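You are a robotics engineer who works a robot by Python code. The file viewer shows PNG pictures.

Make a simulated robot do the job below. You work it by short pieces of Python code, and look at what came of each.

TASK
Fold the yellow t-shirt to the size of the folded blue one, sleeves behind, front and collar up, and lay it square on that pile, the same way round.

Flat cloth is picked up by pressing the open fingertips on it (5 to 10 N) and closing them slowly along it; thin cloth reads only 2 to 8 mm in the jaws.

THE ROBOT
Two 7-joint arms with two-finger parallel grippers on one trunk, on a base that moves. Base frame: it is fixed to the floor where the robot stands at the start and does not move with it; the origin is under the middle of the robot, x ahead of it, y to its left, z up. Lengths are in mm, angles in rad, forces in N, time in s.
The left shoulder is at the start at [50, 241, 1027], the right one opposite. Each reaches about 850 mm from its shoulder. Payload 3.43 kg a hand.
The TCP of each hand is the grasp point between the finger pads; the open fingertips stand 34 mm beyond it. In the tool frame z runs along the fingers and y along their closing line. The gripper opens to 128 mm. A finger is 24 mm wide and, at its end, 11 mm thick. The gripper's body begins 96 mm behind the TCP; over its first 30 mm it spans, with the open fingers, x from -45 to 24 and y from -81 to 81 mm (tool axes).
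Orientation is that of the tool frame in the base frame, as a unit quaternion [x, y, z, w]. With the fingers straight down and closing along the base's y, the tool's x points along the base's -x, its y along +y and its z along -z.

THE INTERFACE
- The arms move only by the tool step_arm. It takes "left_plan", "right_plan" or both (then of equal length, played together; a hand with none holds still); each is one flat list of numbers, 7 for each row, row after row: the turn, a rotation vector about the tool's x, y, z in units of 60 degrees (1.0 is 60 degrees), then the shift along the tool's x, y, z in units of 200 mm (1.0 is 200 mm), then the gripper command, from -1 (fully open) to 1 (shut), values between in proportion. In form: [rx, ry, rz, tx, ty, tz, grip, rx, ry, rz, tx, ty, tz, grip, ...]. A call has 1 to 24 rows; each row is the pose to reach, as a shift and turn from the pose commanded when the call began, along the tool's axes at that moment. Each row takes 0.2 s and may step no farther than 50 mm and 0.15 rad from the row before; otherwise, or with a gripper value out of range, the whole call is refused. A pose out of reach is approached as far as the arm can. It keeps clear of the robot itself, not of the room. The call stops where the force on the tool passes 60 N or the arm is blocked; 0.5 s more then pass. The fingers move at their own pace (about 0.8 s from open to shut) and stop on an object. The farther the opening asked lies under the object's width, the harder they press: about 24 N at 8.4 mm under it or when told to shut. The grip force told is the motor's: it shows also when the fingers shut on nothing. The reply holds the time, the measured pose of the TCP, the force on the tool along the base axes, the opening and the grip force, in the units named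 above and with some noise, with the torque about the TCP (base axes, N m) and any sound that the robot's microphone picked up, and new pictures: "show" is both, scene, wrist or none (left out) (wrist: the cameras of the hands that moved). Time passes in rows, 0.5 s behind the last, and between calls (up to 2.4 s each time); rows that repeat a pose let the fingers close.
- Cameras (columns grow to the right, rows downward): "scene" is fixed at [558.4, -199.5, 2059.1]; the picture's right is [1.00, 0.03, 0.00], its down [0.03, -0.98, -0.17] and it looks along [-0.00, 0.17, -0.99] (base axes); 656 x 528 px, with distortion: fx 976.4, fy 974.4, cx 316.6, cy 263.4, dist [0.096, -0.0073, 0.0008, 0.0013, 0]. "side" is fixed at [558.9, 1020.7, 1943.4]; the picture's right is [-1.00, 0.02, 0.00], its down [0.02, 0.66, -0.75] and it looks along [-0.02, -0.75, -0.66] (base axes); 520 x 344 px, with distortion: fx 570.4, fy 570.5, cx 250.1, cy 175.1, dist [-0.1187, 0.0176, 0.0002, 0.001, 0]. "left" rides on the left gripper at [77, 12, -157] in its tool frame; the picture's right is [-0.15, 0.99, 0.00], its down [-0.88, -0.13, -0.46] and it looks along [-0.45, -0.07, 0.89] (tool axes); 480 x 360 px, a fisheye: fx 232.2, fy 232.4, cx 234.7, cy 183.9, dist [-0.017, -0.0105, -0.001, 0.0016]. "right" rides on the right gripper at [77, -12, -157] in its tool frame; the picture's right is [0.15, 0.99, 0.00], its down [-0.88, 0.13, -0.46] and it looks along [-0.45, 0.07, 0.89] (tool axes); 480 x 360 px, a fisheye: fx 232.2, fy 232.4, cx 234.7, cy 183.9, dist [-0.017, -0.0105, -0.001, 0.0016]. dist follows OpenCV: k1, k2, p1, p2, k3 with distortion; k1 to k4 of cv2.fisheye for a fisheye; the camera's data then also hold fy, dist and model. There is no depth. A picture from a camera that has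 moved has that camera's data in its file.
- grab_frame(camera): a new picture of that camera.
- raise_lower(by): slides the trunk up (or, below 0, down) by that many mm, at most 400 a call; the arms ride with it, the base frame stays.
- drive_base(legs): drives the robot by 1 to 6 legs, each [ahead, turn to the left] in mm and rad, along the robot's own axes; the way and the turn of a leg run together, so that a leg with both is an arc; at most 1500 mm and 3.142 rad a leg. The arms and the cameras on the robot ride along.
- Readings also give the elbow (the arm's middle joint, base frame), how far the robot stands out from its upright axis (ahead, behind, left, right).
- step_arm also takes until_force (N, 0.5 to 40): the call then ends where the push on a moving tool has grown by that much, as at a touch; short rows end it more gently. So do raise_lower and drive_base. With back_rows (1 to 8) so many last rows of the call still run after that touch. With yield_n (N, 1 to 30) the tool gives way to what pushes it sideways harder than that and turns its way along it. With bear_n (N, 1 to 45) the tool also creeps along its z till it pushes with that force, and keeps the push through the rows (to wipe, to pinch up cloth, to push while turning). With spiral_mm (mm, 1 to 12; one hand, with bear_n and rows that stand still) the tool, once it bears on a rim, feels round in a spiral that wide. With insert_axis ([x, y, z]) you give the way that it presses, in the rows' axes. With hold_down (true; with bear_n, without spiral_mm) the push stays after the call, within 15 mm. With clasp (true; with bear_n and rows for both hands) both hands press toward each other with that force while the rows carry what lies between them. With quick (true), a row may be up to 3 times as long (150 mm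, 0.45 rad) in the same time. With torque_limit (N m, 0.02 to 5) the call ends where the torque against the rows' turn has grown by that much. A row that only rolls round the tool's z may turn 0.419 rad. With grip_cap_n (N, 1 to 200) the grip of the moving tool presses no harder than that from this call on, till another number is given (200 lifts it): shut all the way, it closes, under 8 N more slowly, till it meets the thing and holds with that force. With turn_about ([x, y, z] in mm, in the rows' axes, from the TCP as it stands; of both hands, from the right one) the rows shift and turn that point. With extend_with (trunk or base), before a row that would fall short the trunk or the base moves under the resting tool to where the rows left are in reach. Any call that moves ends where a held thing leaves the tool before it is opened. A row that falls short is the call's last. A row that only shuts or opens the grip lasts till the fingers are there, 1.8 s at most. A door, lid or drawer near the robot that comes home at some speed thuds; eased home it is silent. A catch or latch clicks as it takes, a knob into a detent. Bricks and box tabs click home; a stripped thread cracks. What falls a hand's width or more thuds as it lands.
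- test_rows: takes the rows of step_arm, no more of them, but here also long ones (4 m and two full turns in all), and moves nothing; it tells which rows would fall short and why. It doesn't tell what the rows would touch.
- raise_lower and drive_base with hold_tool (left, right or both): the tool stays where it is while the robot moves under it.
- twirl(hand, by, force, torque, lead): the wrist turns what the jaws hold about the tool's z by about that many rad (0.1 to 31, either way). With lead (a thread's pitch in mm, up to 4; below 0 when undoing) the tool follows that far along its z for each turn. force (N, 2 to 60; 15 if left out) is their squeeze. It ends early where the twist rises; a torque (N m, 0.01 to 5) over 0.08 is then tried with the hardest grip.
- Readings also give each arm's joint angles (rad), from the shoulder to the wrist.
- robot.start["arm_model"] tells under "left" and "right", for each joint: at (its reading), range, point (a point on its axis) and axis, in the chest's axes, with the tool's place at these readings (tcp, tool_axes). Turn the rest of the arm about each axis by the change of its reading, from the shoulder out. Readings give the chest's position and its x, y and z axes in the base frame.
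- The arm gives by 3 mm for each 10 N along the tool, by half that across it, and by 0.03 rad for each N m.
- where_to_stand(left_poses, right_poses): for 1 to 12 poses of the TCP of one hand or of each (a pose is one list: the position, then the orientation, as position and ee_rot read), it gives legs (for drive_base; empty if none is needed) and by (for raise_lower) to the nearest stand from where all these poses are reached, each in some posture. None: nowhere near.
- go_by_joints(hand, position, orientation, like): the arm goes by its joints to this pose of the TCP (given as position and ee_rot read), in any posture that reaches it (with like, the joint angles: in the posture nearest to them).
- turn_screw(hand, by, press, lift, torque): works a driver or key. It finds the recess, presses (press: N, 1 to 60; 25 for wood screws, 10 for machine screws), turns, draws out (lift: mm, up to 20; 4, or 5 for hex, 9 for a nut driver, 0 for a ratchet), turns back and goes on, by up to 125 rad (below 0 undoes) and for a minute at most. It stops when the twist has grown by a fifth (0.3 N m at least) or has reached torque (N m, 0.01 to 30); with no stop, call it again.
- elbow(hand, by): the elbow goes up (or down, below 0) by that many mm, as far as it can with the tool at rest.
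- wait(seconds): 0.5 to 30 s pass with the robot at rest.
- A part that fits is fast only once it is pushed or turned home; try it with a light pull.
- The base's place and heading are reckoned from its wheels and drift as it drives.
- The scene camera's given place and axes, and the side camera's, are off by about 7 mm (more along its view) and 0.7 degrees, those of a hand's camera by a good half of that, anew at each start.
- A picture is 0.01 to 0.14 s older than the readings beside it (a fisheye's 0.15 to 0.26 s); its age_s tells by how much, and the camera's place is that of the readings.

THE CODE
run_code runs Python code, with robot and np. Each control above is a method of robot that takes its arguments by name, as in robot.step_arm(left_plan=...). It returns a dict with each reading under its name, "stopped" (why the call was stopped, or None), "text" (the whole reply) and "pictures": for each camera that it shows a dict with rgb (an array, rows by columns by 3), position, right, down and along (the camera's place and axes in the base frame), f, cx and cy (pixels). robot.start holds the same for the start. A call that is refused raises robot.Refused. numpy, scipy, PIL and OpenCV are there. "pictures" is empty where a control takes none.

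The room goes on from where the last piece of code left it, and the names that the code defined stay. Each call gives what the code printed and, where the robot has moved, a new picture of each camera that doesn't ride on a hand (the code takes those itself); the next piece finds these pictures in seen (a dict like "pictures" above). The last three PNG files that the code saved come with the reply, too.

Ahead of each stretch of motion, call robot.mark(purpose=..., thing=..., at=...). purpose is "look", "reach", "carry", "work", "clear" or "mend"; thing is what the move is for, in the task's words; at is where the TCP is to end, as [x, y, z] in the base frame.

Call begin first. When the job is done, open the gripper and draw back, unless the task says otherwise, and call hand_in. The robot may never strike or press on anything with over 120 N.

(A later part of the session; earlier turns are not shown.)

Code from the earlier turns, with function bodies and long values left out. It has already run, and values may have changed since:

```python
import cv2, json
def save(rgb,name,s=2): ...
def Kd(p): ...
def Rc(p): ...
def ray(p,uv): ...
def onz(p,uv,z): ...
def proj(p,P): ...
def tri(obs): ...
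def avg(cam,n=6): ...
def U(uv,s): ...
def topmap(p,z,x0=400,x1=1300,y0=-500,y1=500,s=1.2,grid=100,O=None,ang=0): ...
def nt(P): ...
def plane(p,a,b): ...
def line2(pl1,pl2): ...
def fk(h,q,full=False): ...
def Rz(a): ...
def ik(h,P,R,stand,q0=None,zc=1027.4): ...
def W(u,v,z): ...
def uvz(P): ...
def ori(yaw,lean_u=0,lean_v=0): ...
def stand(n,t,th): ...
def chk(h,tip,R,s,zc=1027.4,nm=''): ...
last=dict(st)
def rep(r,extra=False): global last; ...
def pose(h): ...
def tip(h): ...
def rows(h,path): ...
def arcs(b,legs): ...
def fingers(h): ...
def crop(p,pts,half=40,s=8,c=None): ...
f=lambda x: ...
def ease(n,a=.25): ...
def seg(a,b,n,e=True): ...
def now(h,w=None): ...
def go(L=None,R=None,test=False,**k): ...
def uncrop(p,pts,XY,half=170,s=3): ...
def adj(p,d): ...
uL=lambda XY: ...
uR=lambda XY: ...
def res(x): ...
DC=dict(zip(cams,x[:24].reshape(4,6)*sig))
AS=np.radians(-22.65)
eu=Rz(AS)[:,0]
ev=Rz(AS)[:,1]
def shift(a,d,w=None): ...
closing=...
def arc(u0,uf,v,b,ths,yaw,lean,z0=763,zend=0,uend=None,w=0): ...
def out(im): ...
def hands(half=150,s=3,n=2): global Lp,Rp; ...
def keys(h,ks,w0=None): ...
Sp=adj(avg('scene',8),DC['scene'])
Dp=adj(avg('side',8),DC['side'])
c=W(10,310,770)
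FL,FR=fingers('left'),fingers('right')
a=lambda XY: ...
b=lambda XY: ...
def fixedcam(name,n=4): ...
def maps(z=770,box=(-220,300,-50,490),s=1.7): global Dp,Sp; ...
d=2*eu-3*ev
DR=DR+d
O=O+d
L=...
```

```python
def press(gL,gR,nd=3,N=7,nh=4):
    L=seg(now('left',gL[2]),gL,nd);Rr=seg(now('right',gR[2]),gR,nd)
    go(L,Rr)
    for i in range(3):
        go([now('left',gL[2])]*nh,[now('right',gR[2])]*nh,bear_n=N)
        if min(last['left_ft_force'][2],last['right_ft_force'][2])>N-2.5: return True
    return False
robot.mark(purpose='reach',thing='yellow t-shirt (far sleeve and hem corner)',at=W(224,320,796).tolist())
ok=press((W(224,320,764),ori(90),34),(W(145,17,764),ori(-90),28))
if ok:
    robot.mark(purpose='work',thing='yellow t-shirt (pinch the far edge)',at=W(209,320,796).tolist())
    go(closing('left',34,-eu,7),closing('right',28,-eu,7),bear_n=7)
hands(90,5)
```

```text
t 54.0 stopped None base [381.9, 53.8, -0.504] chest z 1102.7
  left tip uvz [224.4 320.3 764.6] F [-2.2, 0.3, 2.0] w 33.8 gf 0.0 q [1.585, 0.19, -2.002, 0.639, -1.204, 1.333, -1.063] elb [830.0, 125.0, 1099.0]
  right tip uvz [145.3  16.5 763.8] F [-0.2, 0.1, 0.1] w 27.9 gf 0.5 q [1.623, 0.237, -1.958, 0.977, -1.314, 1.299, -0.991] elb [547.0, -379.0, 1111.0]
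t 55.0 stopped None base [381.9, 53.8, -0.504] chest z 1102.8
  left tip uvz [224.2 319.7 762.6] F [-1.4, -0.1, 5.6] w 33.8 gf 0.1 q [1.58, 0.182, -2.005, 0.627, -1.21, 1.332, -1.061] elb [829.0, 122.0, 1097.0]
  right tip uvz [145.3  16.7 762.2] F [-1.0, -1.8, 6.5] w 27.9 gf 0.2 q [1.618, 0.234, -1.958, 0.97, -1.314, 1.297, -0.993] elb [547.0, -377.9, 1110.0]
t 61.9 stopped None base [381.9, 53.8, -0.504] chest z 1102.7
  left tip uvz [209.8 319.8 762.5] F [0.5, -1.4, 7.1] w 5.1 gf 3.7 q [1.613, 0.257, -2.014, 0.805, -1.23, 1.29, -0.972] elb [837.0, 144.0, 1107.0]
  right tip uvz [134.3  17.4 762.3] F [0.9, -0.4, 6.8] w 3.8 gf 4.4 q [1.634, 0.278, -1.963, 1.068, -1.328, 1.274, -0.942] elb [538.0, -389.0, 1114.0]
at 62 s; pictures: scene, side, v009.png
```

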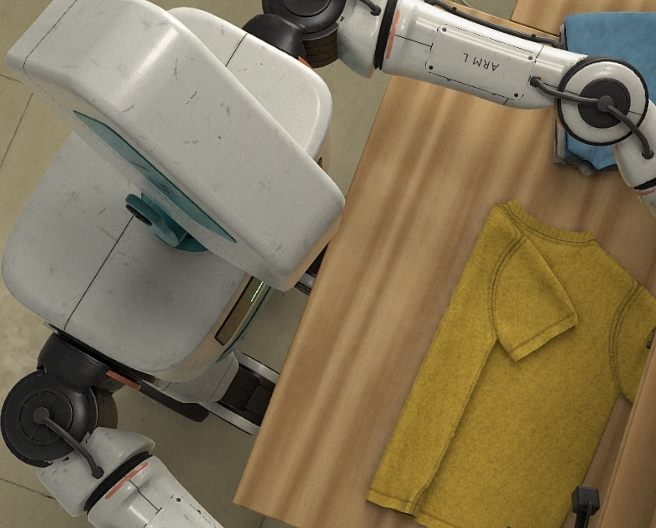

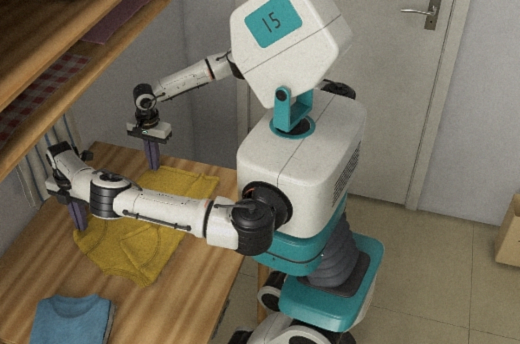

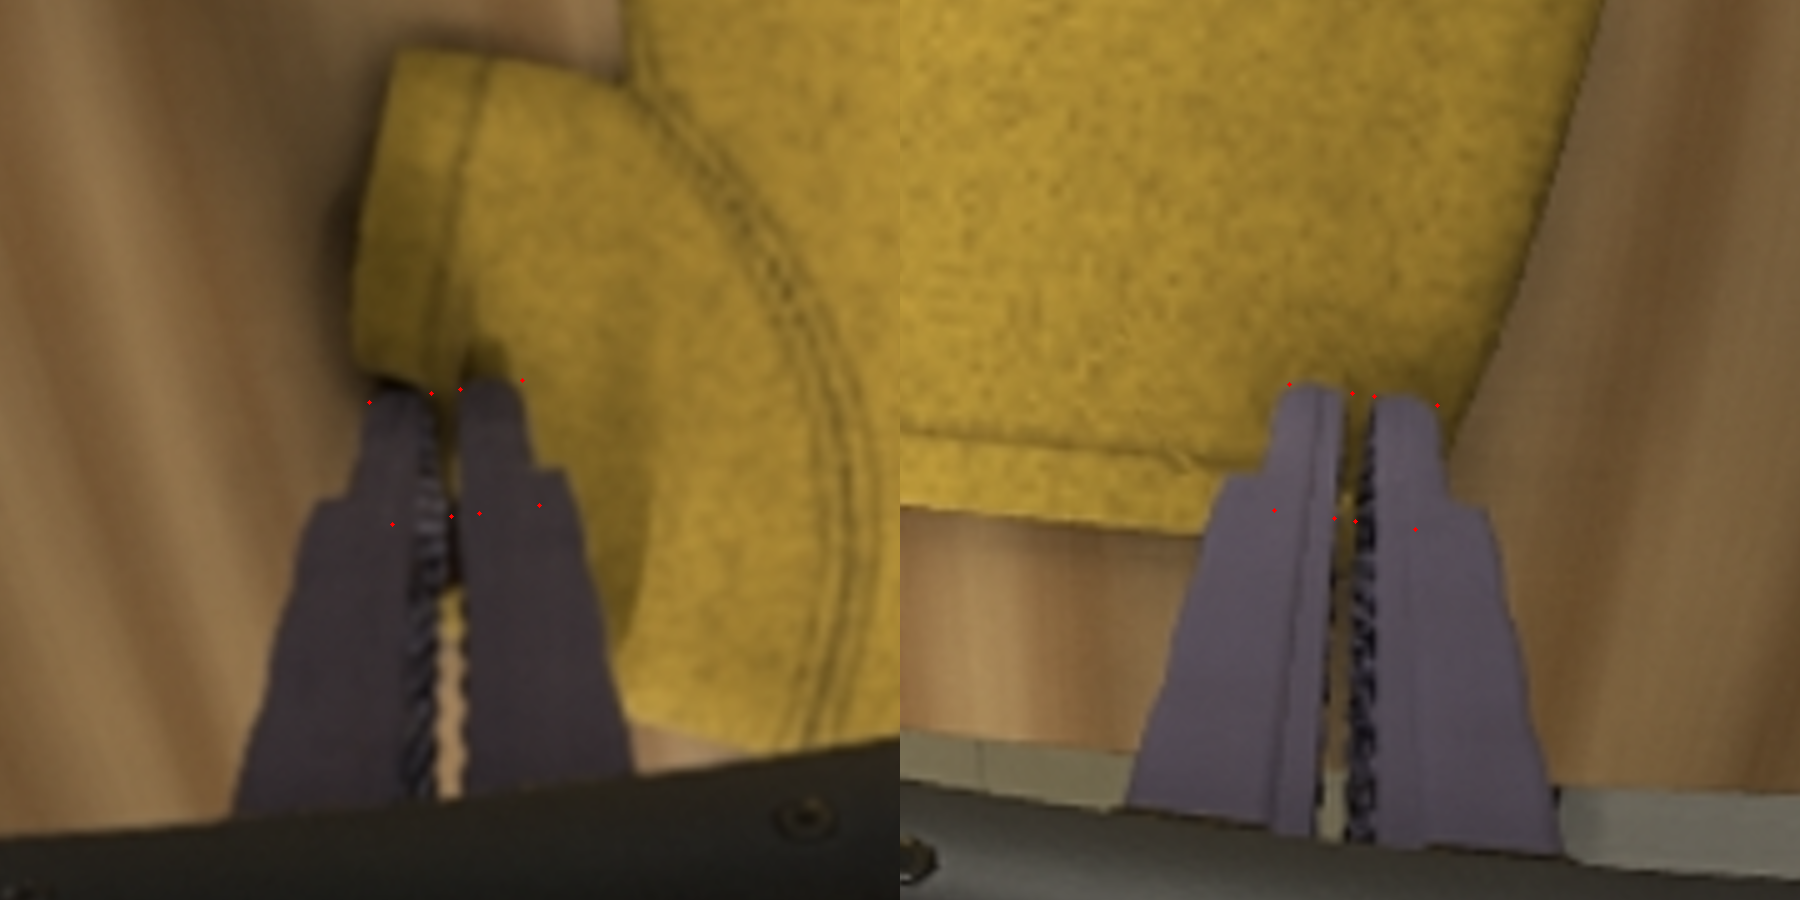

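```python
r=robot.grab_frame(camera='right');print(r['text'])
hands(50,9,5);maps()
```

```text
taken
at 62 s; pictures: v010.png, v011.png
```

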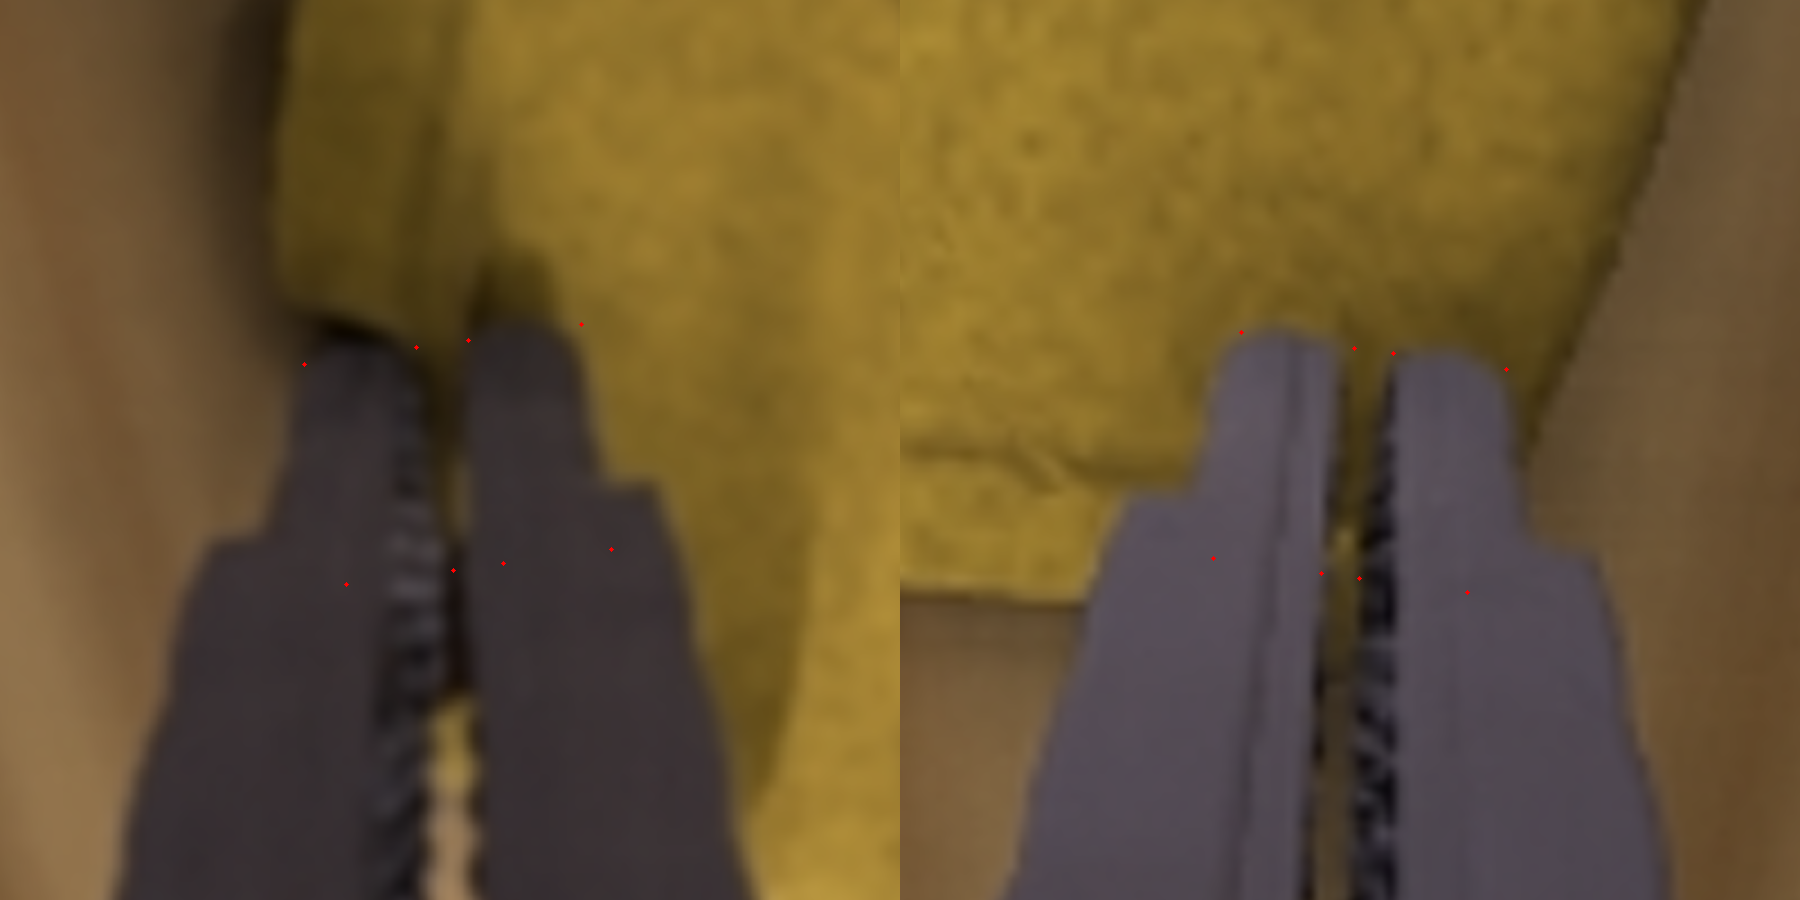

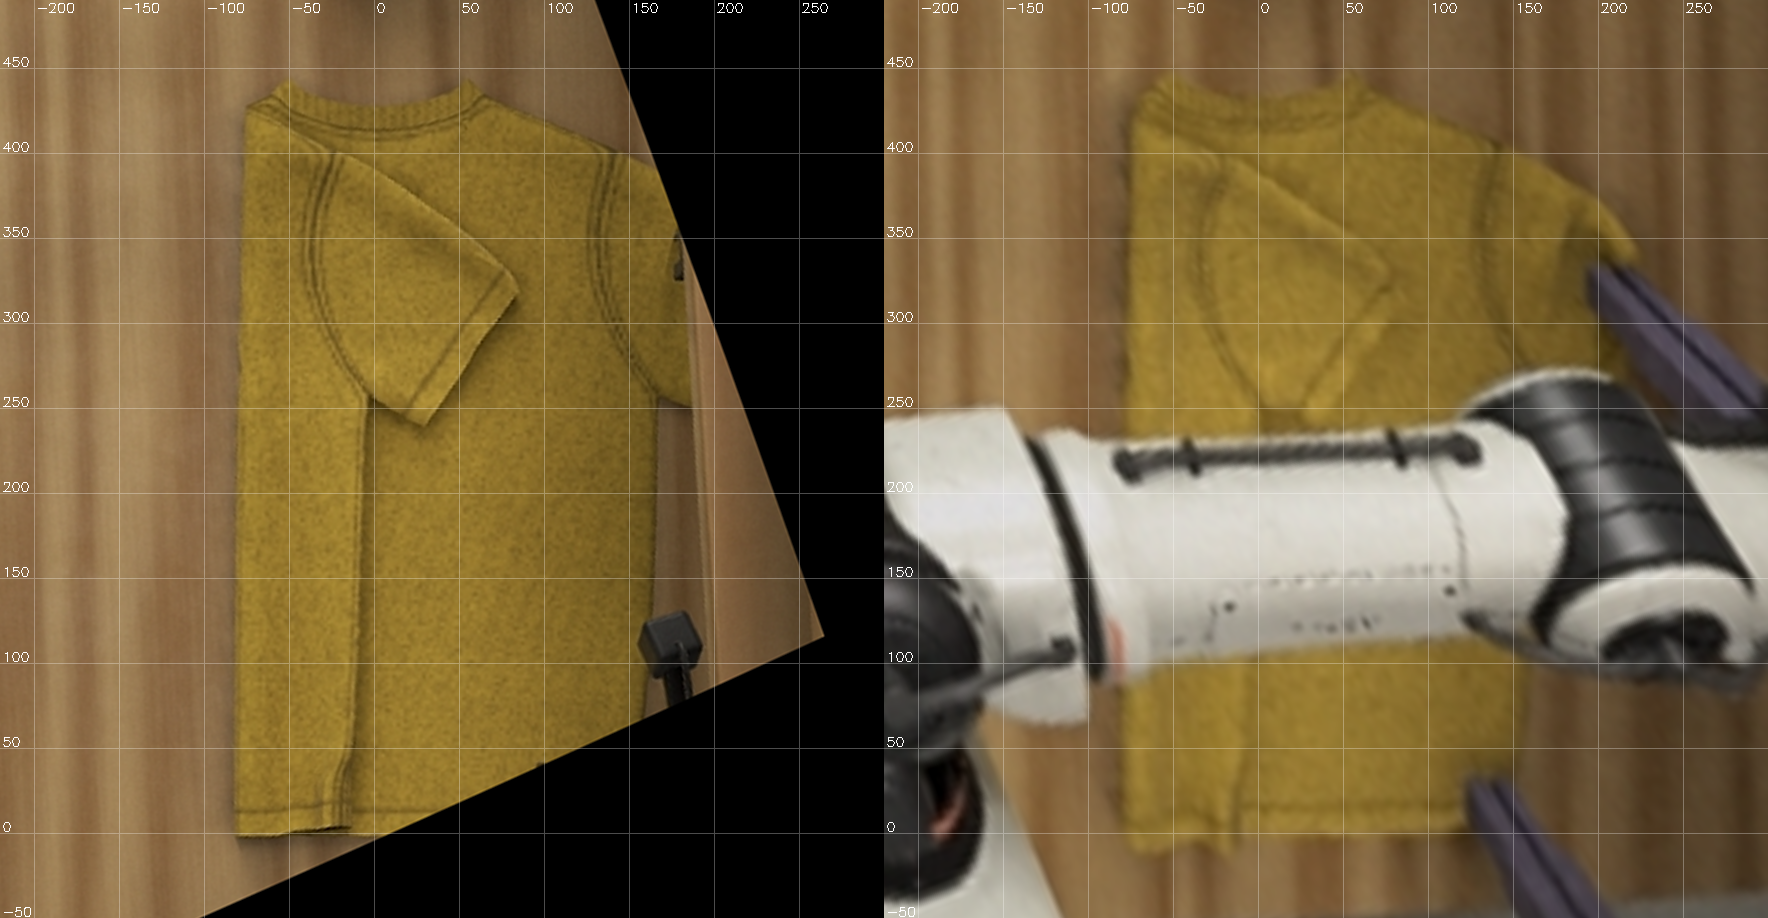

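```python
ths=ease(10)*90
L=arc(210,108,320,76,ths,90,-26,zend=18);Rr=arc(134,100,17.4,28,ths,-90,-36,zend=18)
robot.mark(purpose='work',thing='yellow t-shirt (fold the far side in)',at=W(-8,320,815).tolist())
go(L,Rr)
hands(120,4);maps()
```

```text
t 64.4 stopped None base [381.9, 53.8, -0.504] chest z 1102.3
  left tip uvz [107.2 320.2 844.5] F [1.4, -0.6, 0.6] w 4.9 gf 3.4 q [1.995, 0.585, -2.108, 1.772, -1.491, 1.15, -0.339] elb [834.0, 255.0, 1203.0]
  right tip uvz [ 98.7  17.1 794.7] F [0.7, -1.8, -0.1] w 3.4 gf 4.3 q [1.819, 0.525, -2.059, 1.728, -1.712, 1.044, -0.428] elb [475.0, -437.0, 1161.0]
at 66 s; pictures: scene, side, v012.png, v013.png
```

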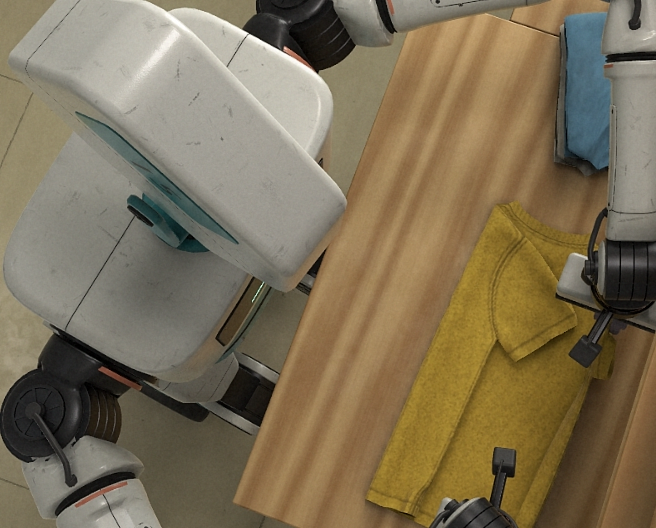

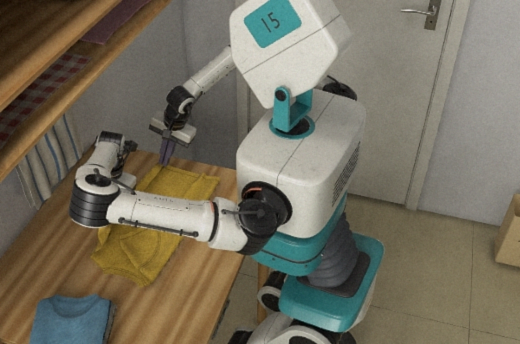

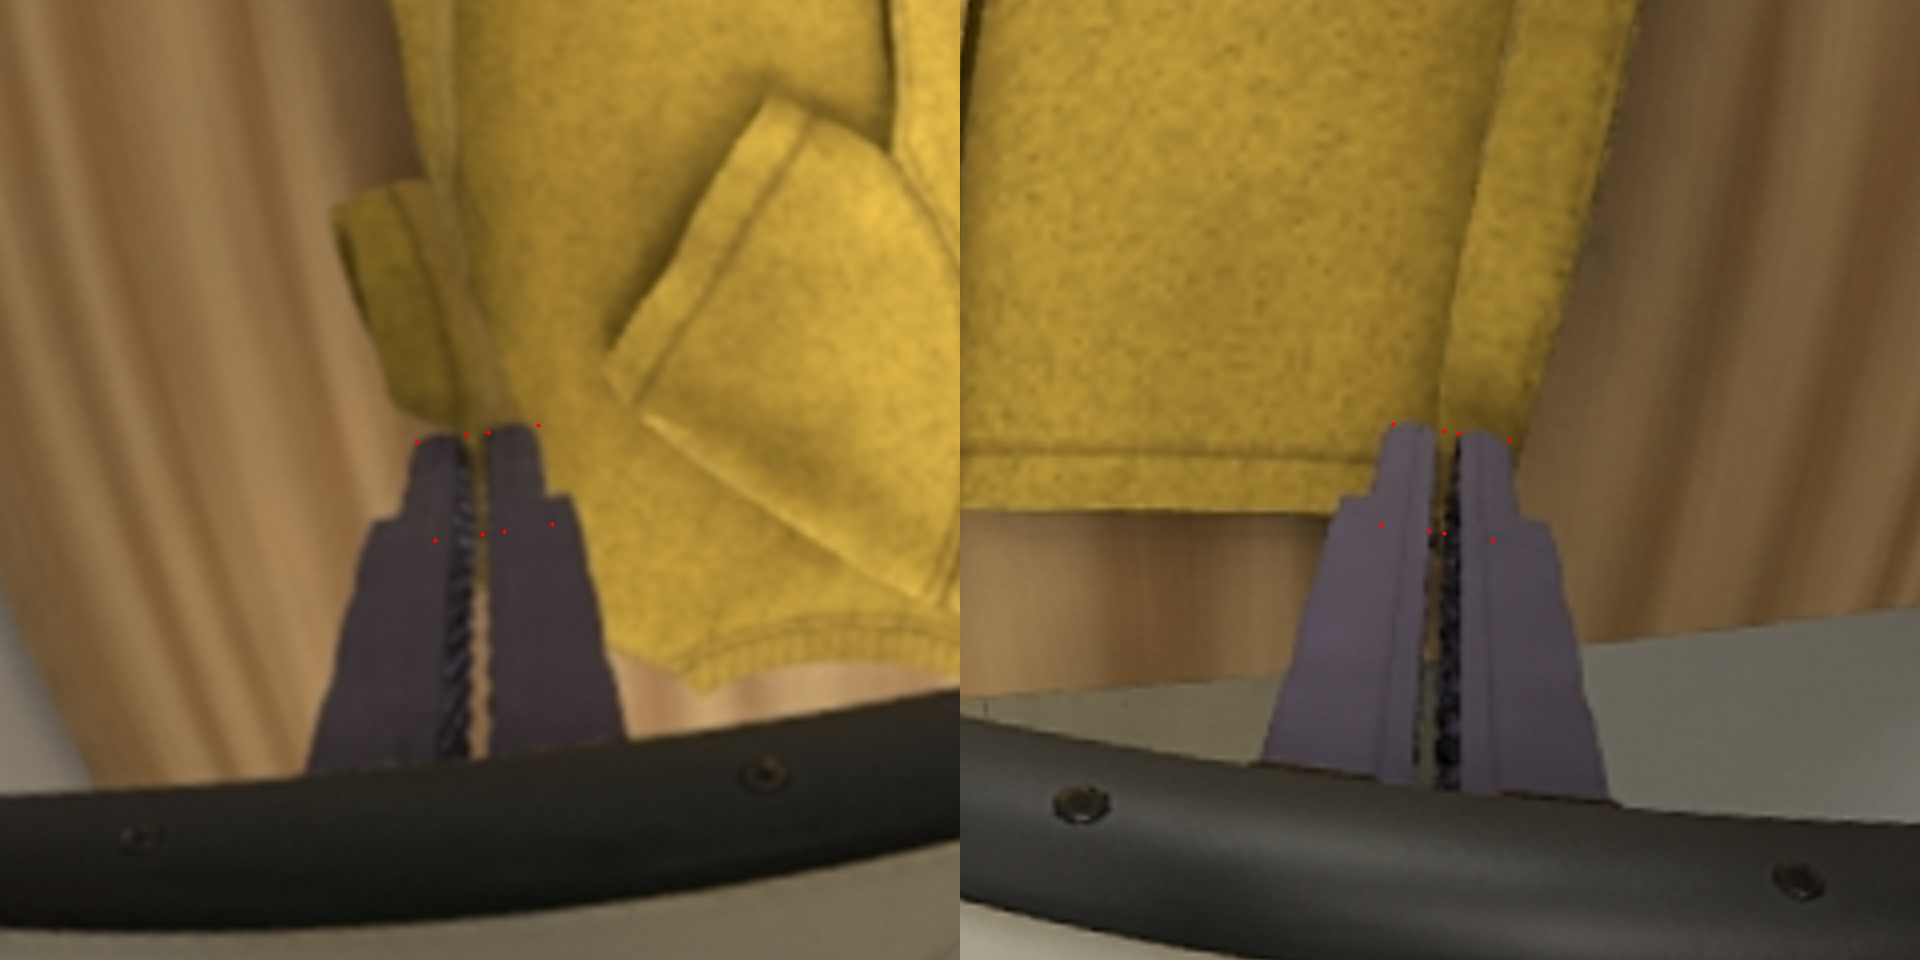

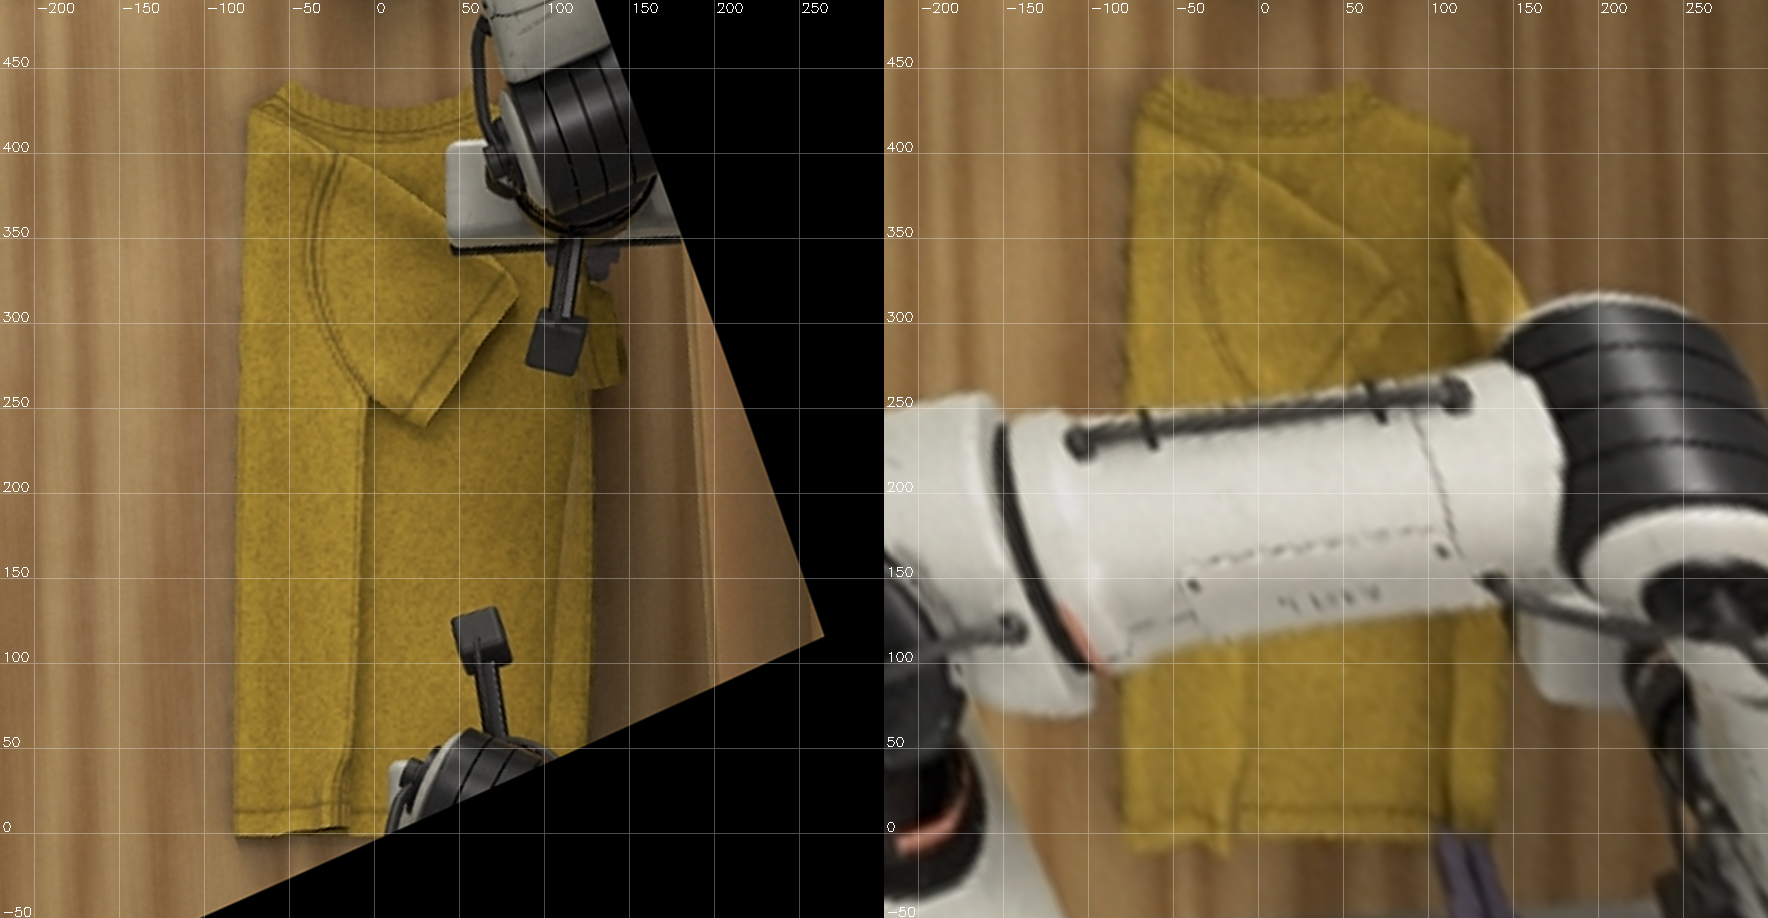

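```python
ths=90+ease(10)*90
L=arc(210,108,320,76,ths,90,-26,zend=22,uend=10);Rr=arc(134,100,17.4,28,ths,-90,-36,zend=18,uend=68)
Rr=[(p,ori(-90,-18-24*f),w) for (p,_,w),f in zip(Rr,ease(10))]
go(L,Rr,test=True);go(L,Rr)
hands(150,3);maps()
```

```text
every row is in reach
t 68.1 stopped None base [381.9, 53.8, -0.504] chest z 1101.8
  left tip uvz [ 10.1 319.9 784.1] F [-0.5, -1.7, 2.3] w 4.8 gf 2.9 q [1.89, 0.62, -2.208, 2.318, -2.162, 1.204, 0.387] elb [842.0, 262.0, 1173.0]
  right tip uvz [ 68.2  17.1 780.9] F [0.1, -2.2, 0.6] w 3.4 gf 4.0 q [1.724, 0.654, -2.192, 2.173, -2.615, 1.105, 0.255] elb [443.0, -460.0, 1129.0]
at 68 s; pictures: scene, side, v014.png, v015.png
```

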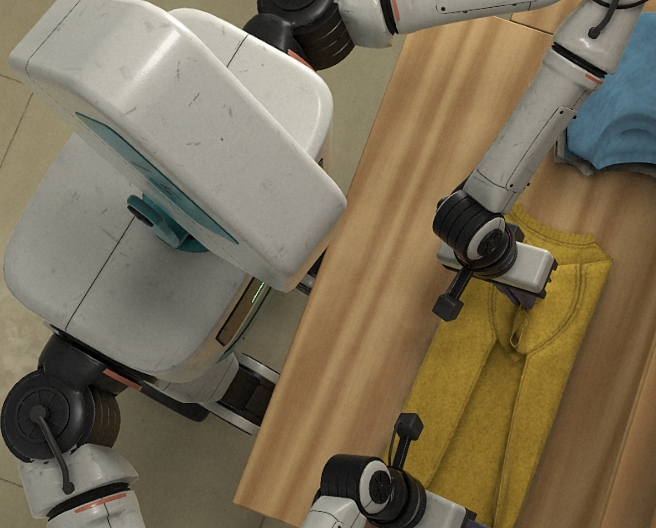

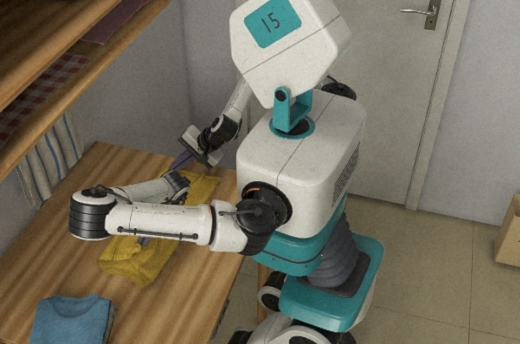

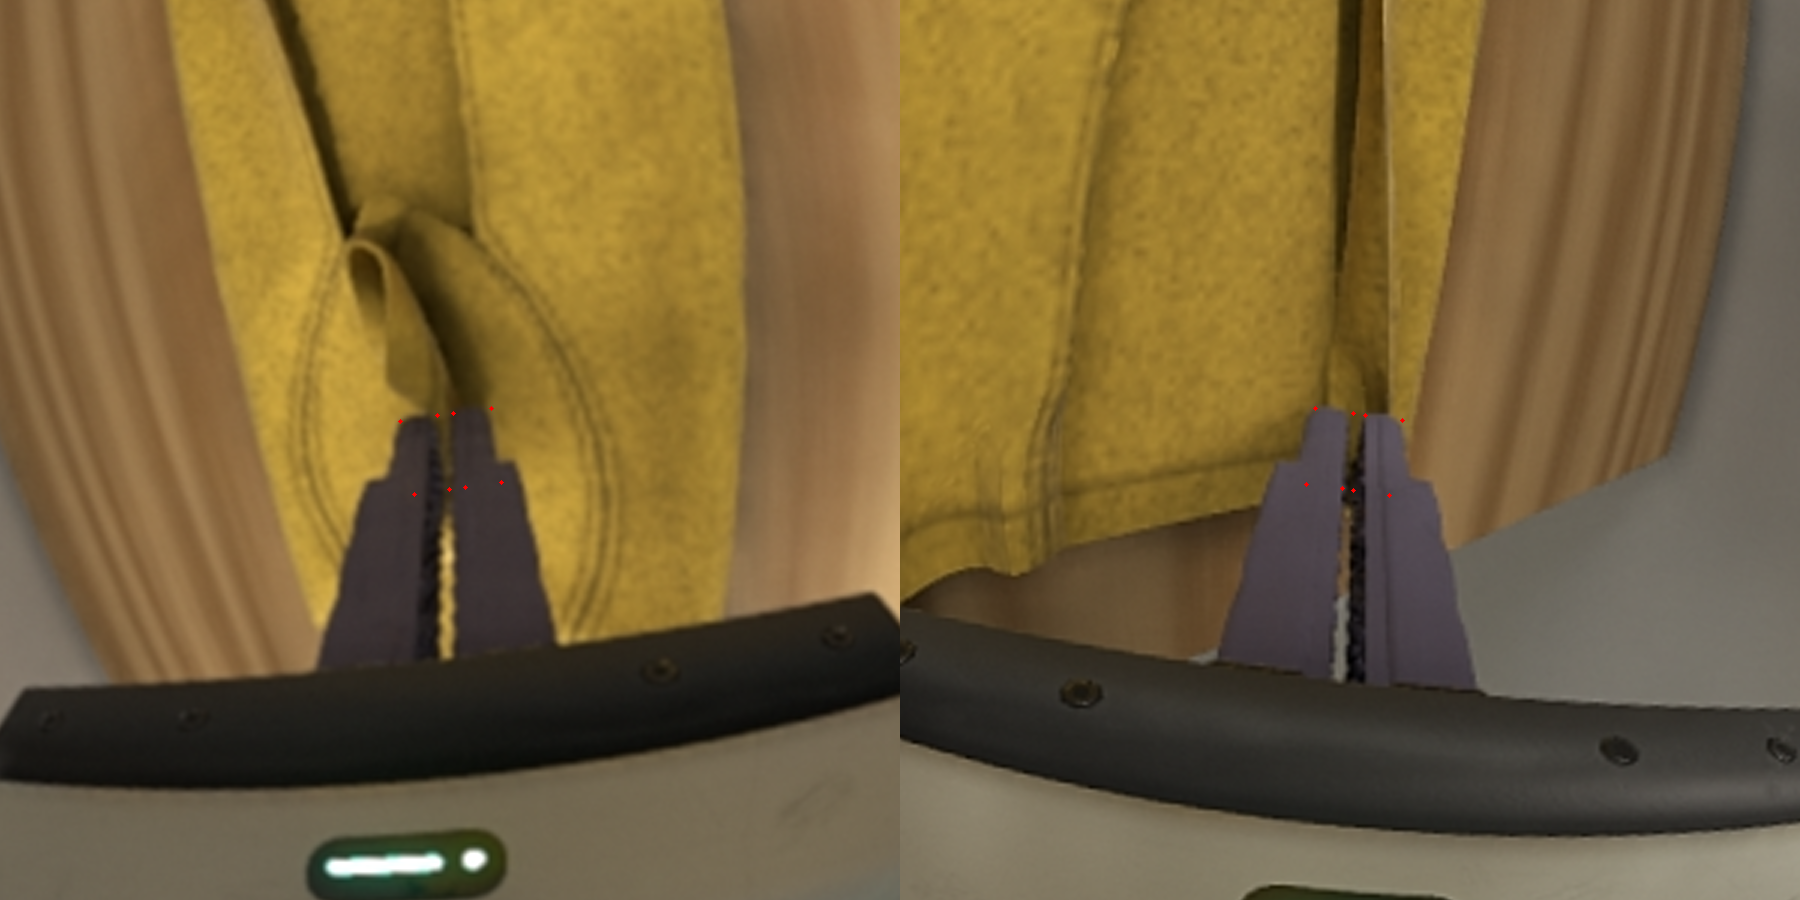

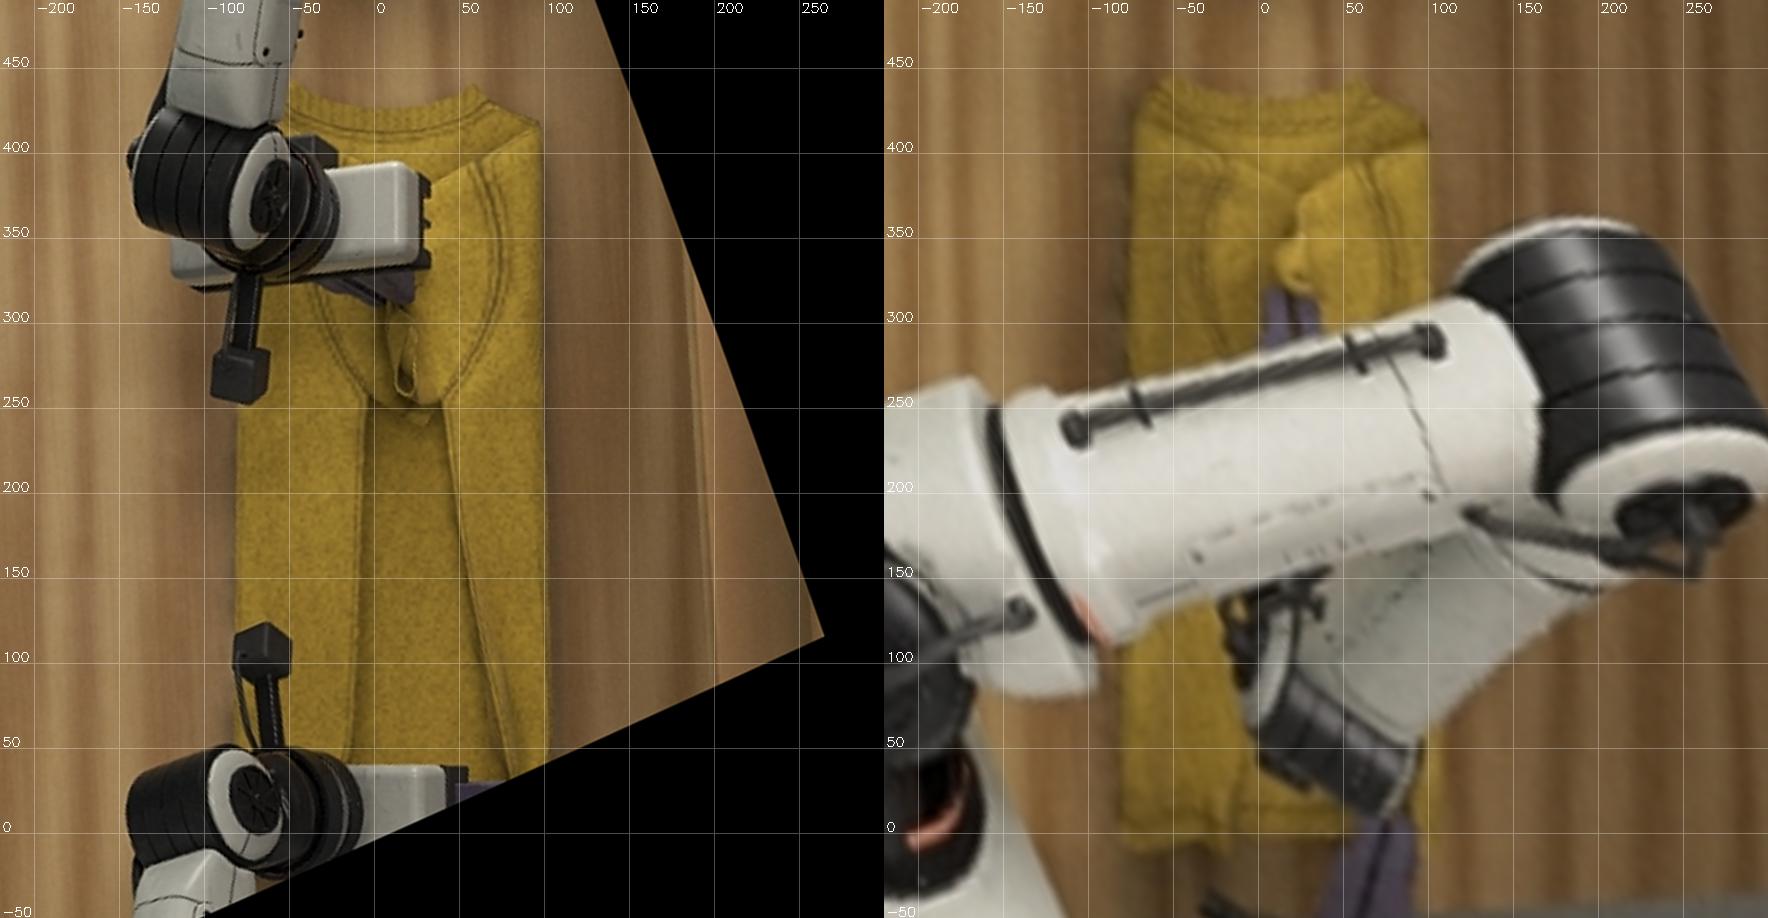

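```python
L=keys('left',[((W(10,320,783),ori(90,-26),0),3,False),((W(8,320,784),ori(90,-24),18),3,False),((W(-4,320,800),ori(90,-14),18),3,False),((W(6,321,815),ori(90,-4),14),3,False)],0)
Rr=keys('right',[((W(47,17.4,780),ori(-90,-42),0),3,False),((W(45,17.4,782),ori(-90,-42),20),3,False),((W(24,17.4,786),ori(-90,-26),20),3,False),((W(22,17.4,812),ori(-90,-10),14),3,False)],0)
robot.mark(purpose='clear',thing='yellow t-shirt (far flap)',at=W(6,321,849).tolist())
go(L,Rr)
hands(150,3);maps()
```

```text
t 71.1 stopped None base [381.9, 53.8, -0.504] chest z 1102.2
  left tip uvz [  6.  321.  815.5] F [-1.3, 0.0, 0.6] w 13.9 gf 0.0 q [1.962, 0.66, -2.093, 2.019, -1.475, 1.185, -0.185] elb [836.0, 276.0, 1191.0]
  right tip uvz [ 21.8  17.7 812.1] F [-1.5, 0.4, -0.6] w 14.2 gf 0.1 q [1.913, 0.599, -2.066, 1.913, -1.559, 1.131, -0.407] elb [450.0, -446.0, 1182.1]
at 71 s; pictures: scene, side, v016.png, v017.png
```

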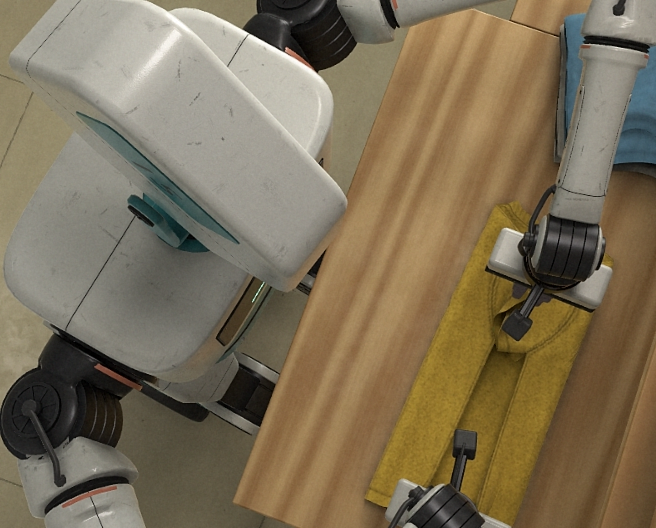

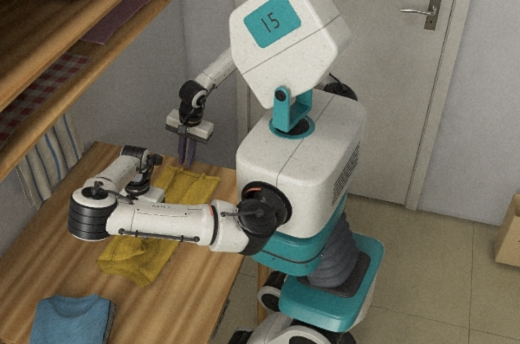

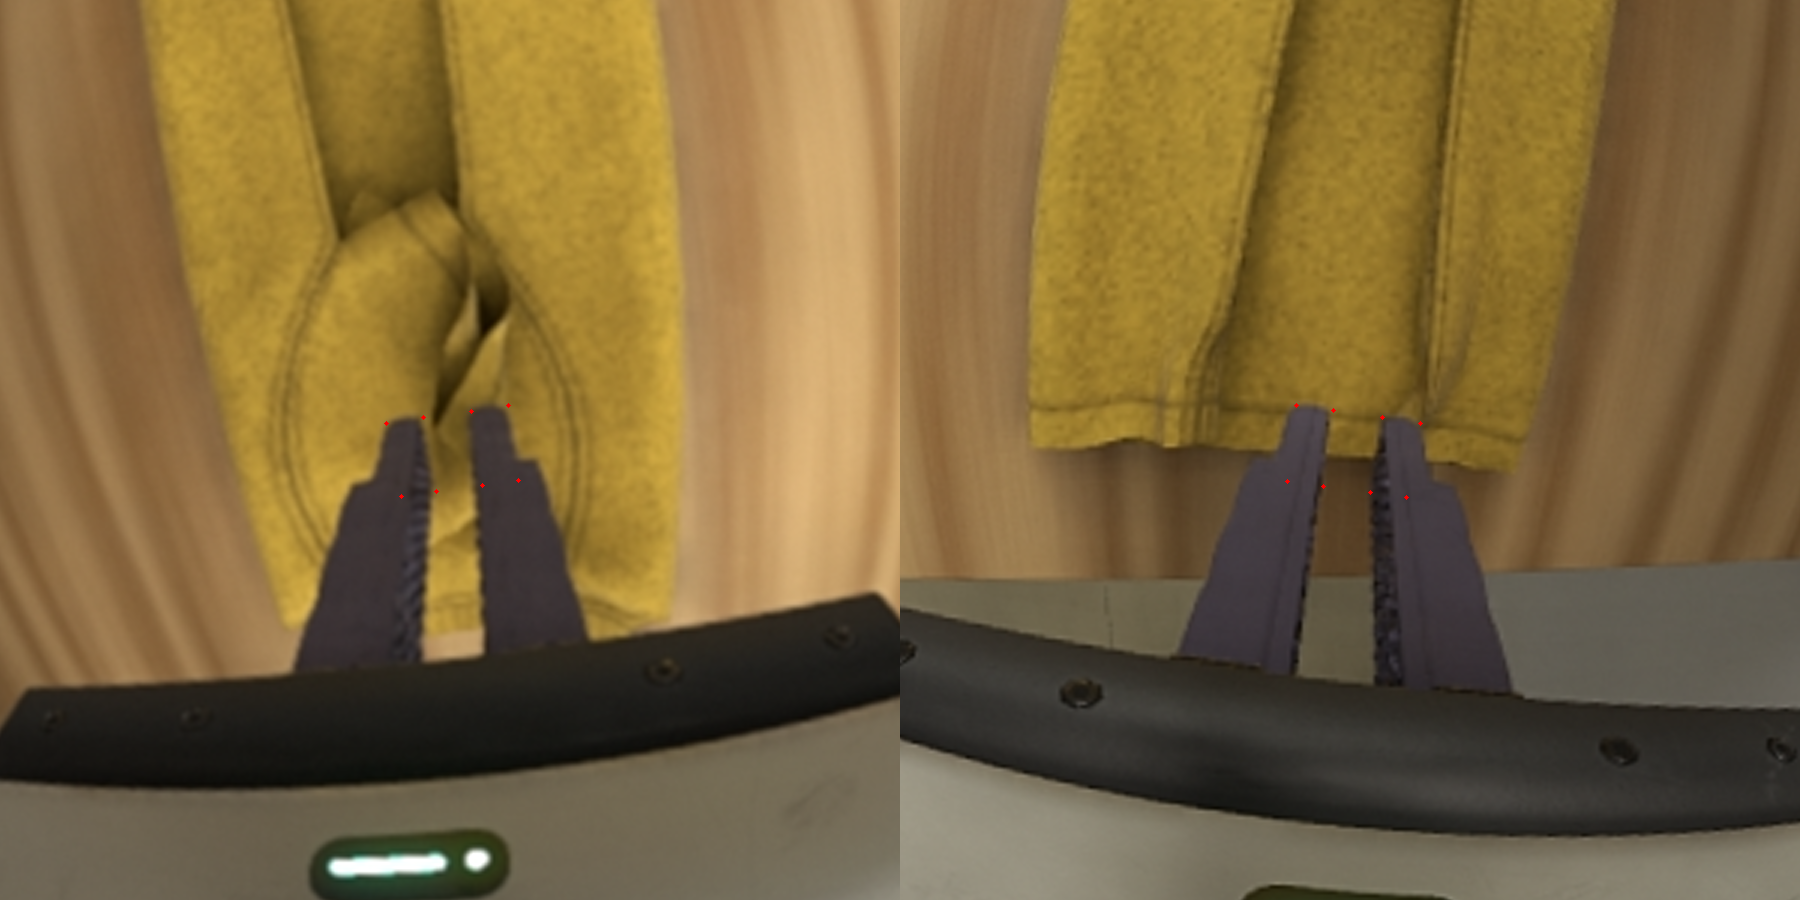

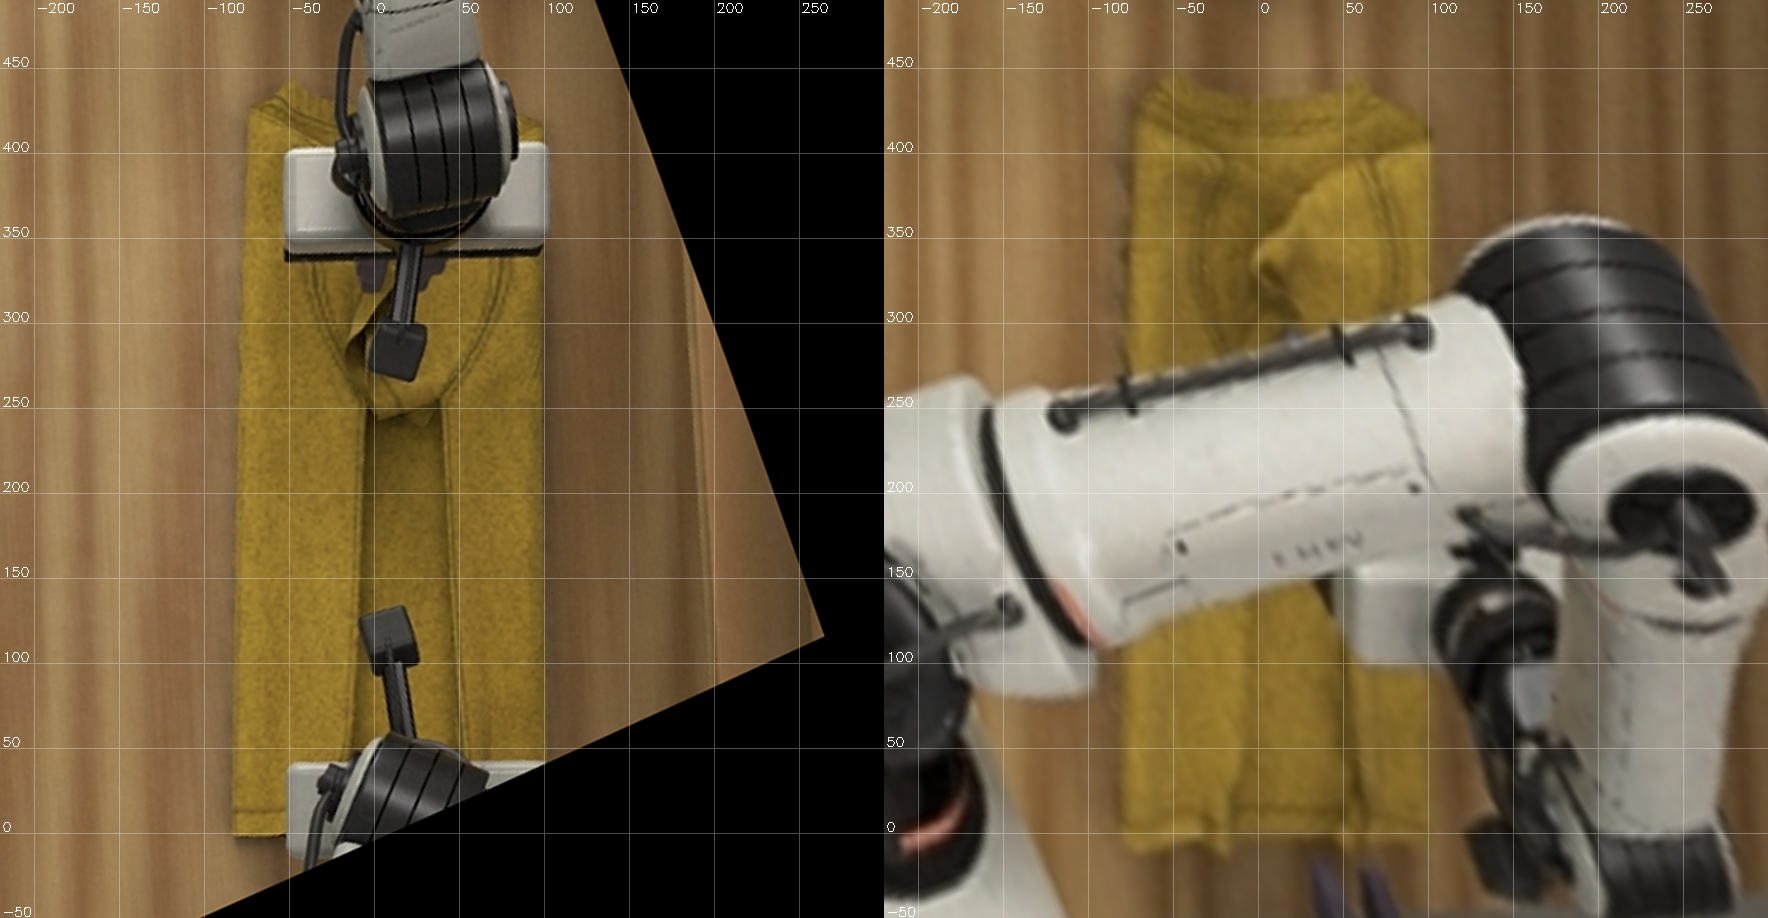

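```python
robot.mark(purpose='work',thing='yellow t-shirt (stroke the far cuff flat)',at=W(-68,318,806).tolist())
L=keys('left',[((W(36,322,808),ori(90),14),2,False),((W(42,322,776),ori(90),14),3,False),
  ((W(-15,320,775),ori(90),14),6,False),((W(-62,318,775),ori(90),14),4,False),((W(-70,312,815),ori(90),20),2,False)],14)
Rr=seg(now('right',14),(W(-60,20,812),ori(0,-15),36),len(L))
go(L,Rr,test=True);go(L,Rr)
hands(150,3);maps()
```

```text
every row is in reach
t 75.1 stopped None base [381.9, 53.8, -0.504] chest z 1102.8
  left tip uvz [-69.7 312.3 815.2] F [-1.5, 0.0, -0.5] w 19.8 gf 0.0 q [1.983, 0.66, -2.082, 2.215, -1.452, 1.182, -0.01] elb [835.0, 277.0, 1196.0]
  right tip uvz [-60.   19.7 812. ] F [-0.5, -1.8, 0.4] w 36.3 gf 0.0 q [2.032, 0.675, -2.182, 2.321, -1.803, 1.086, -1.595] elb [420.0, -453.0, 1205.0]
at 75 s; pictures: scene, side, v018.png, v019.png
```

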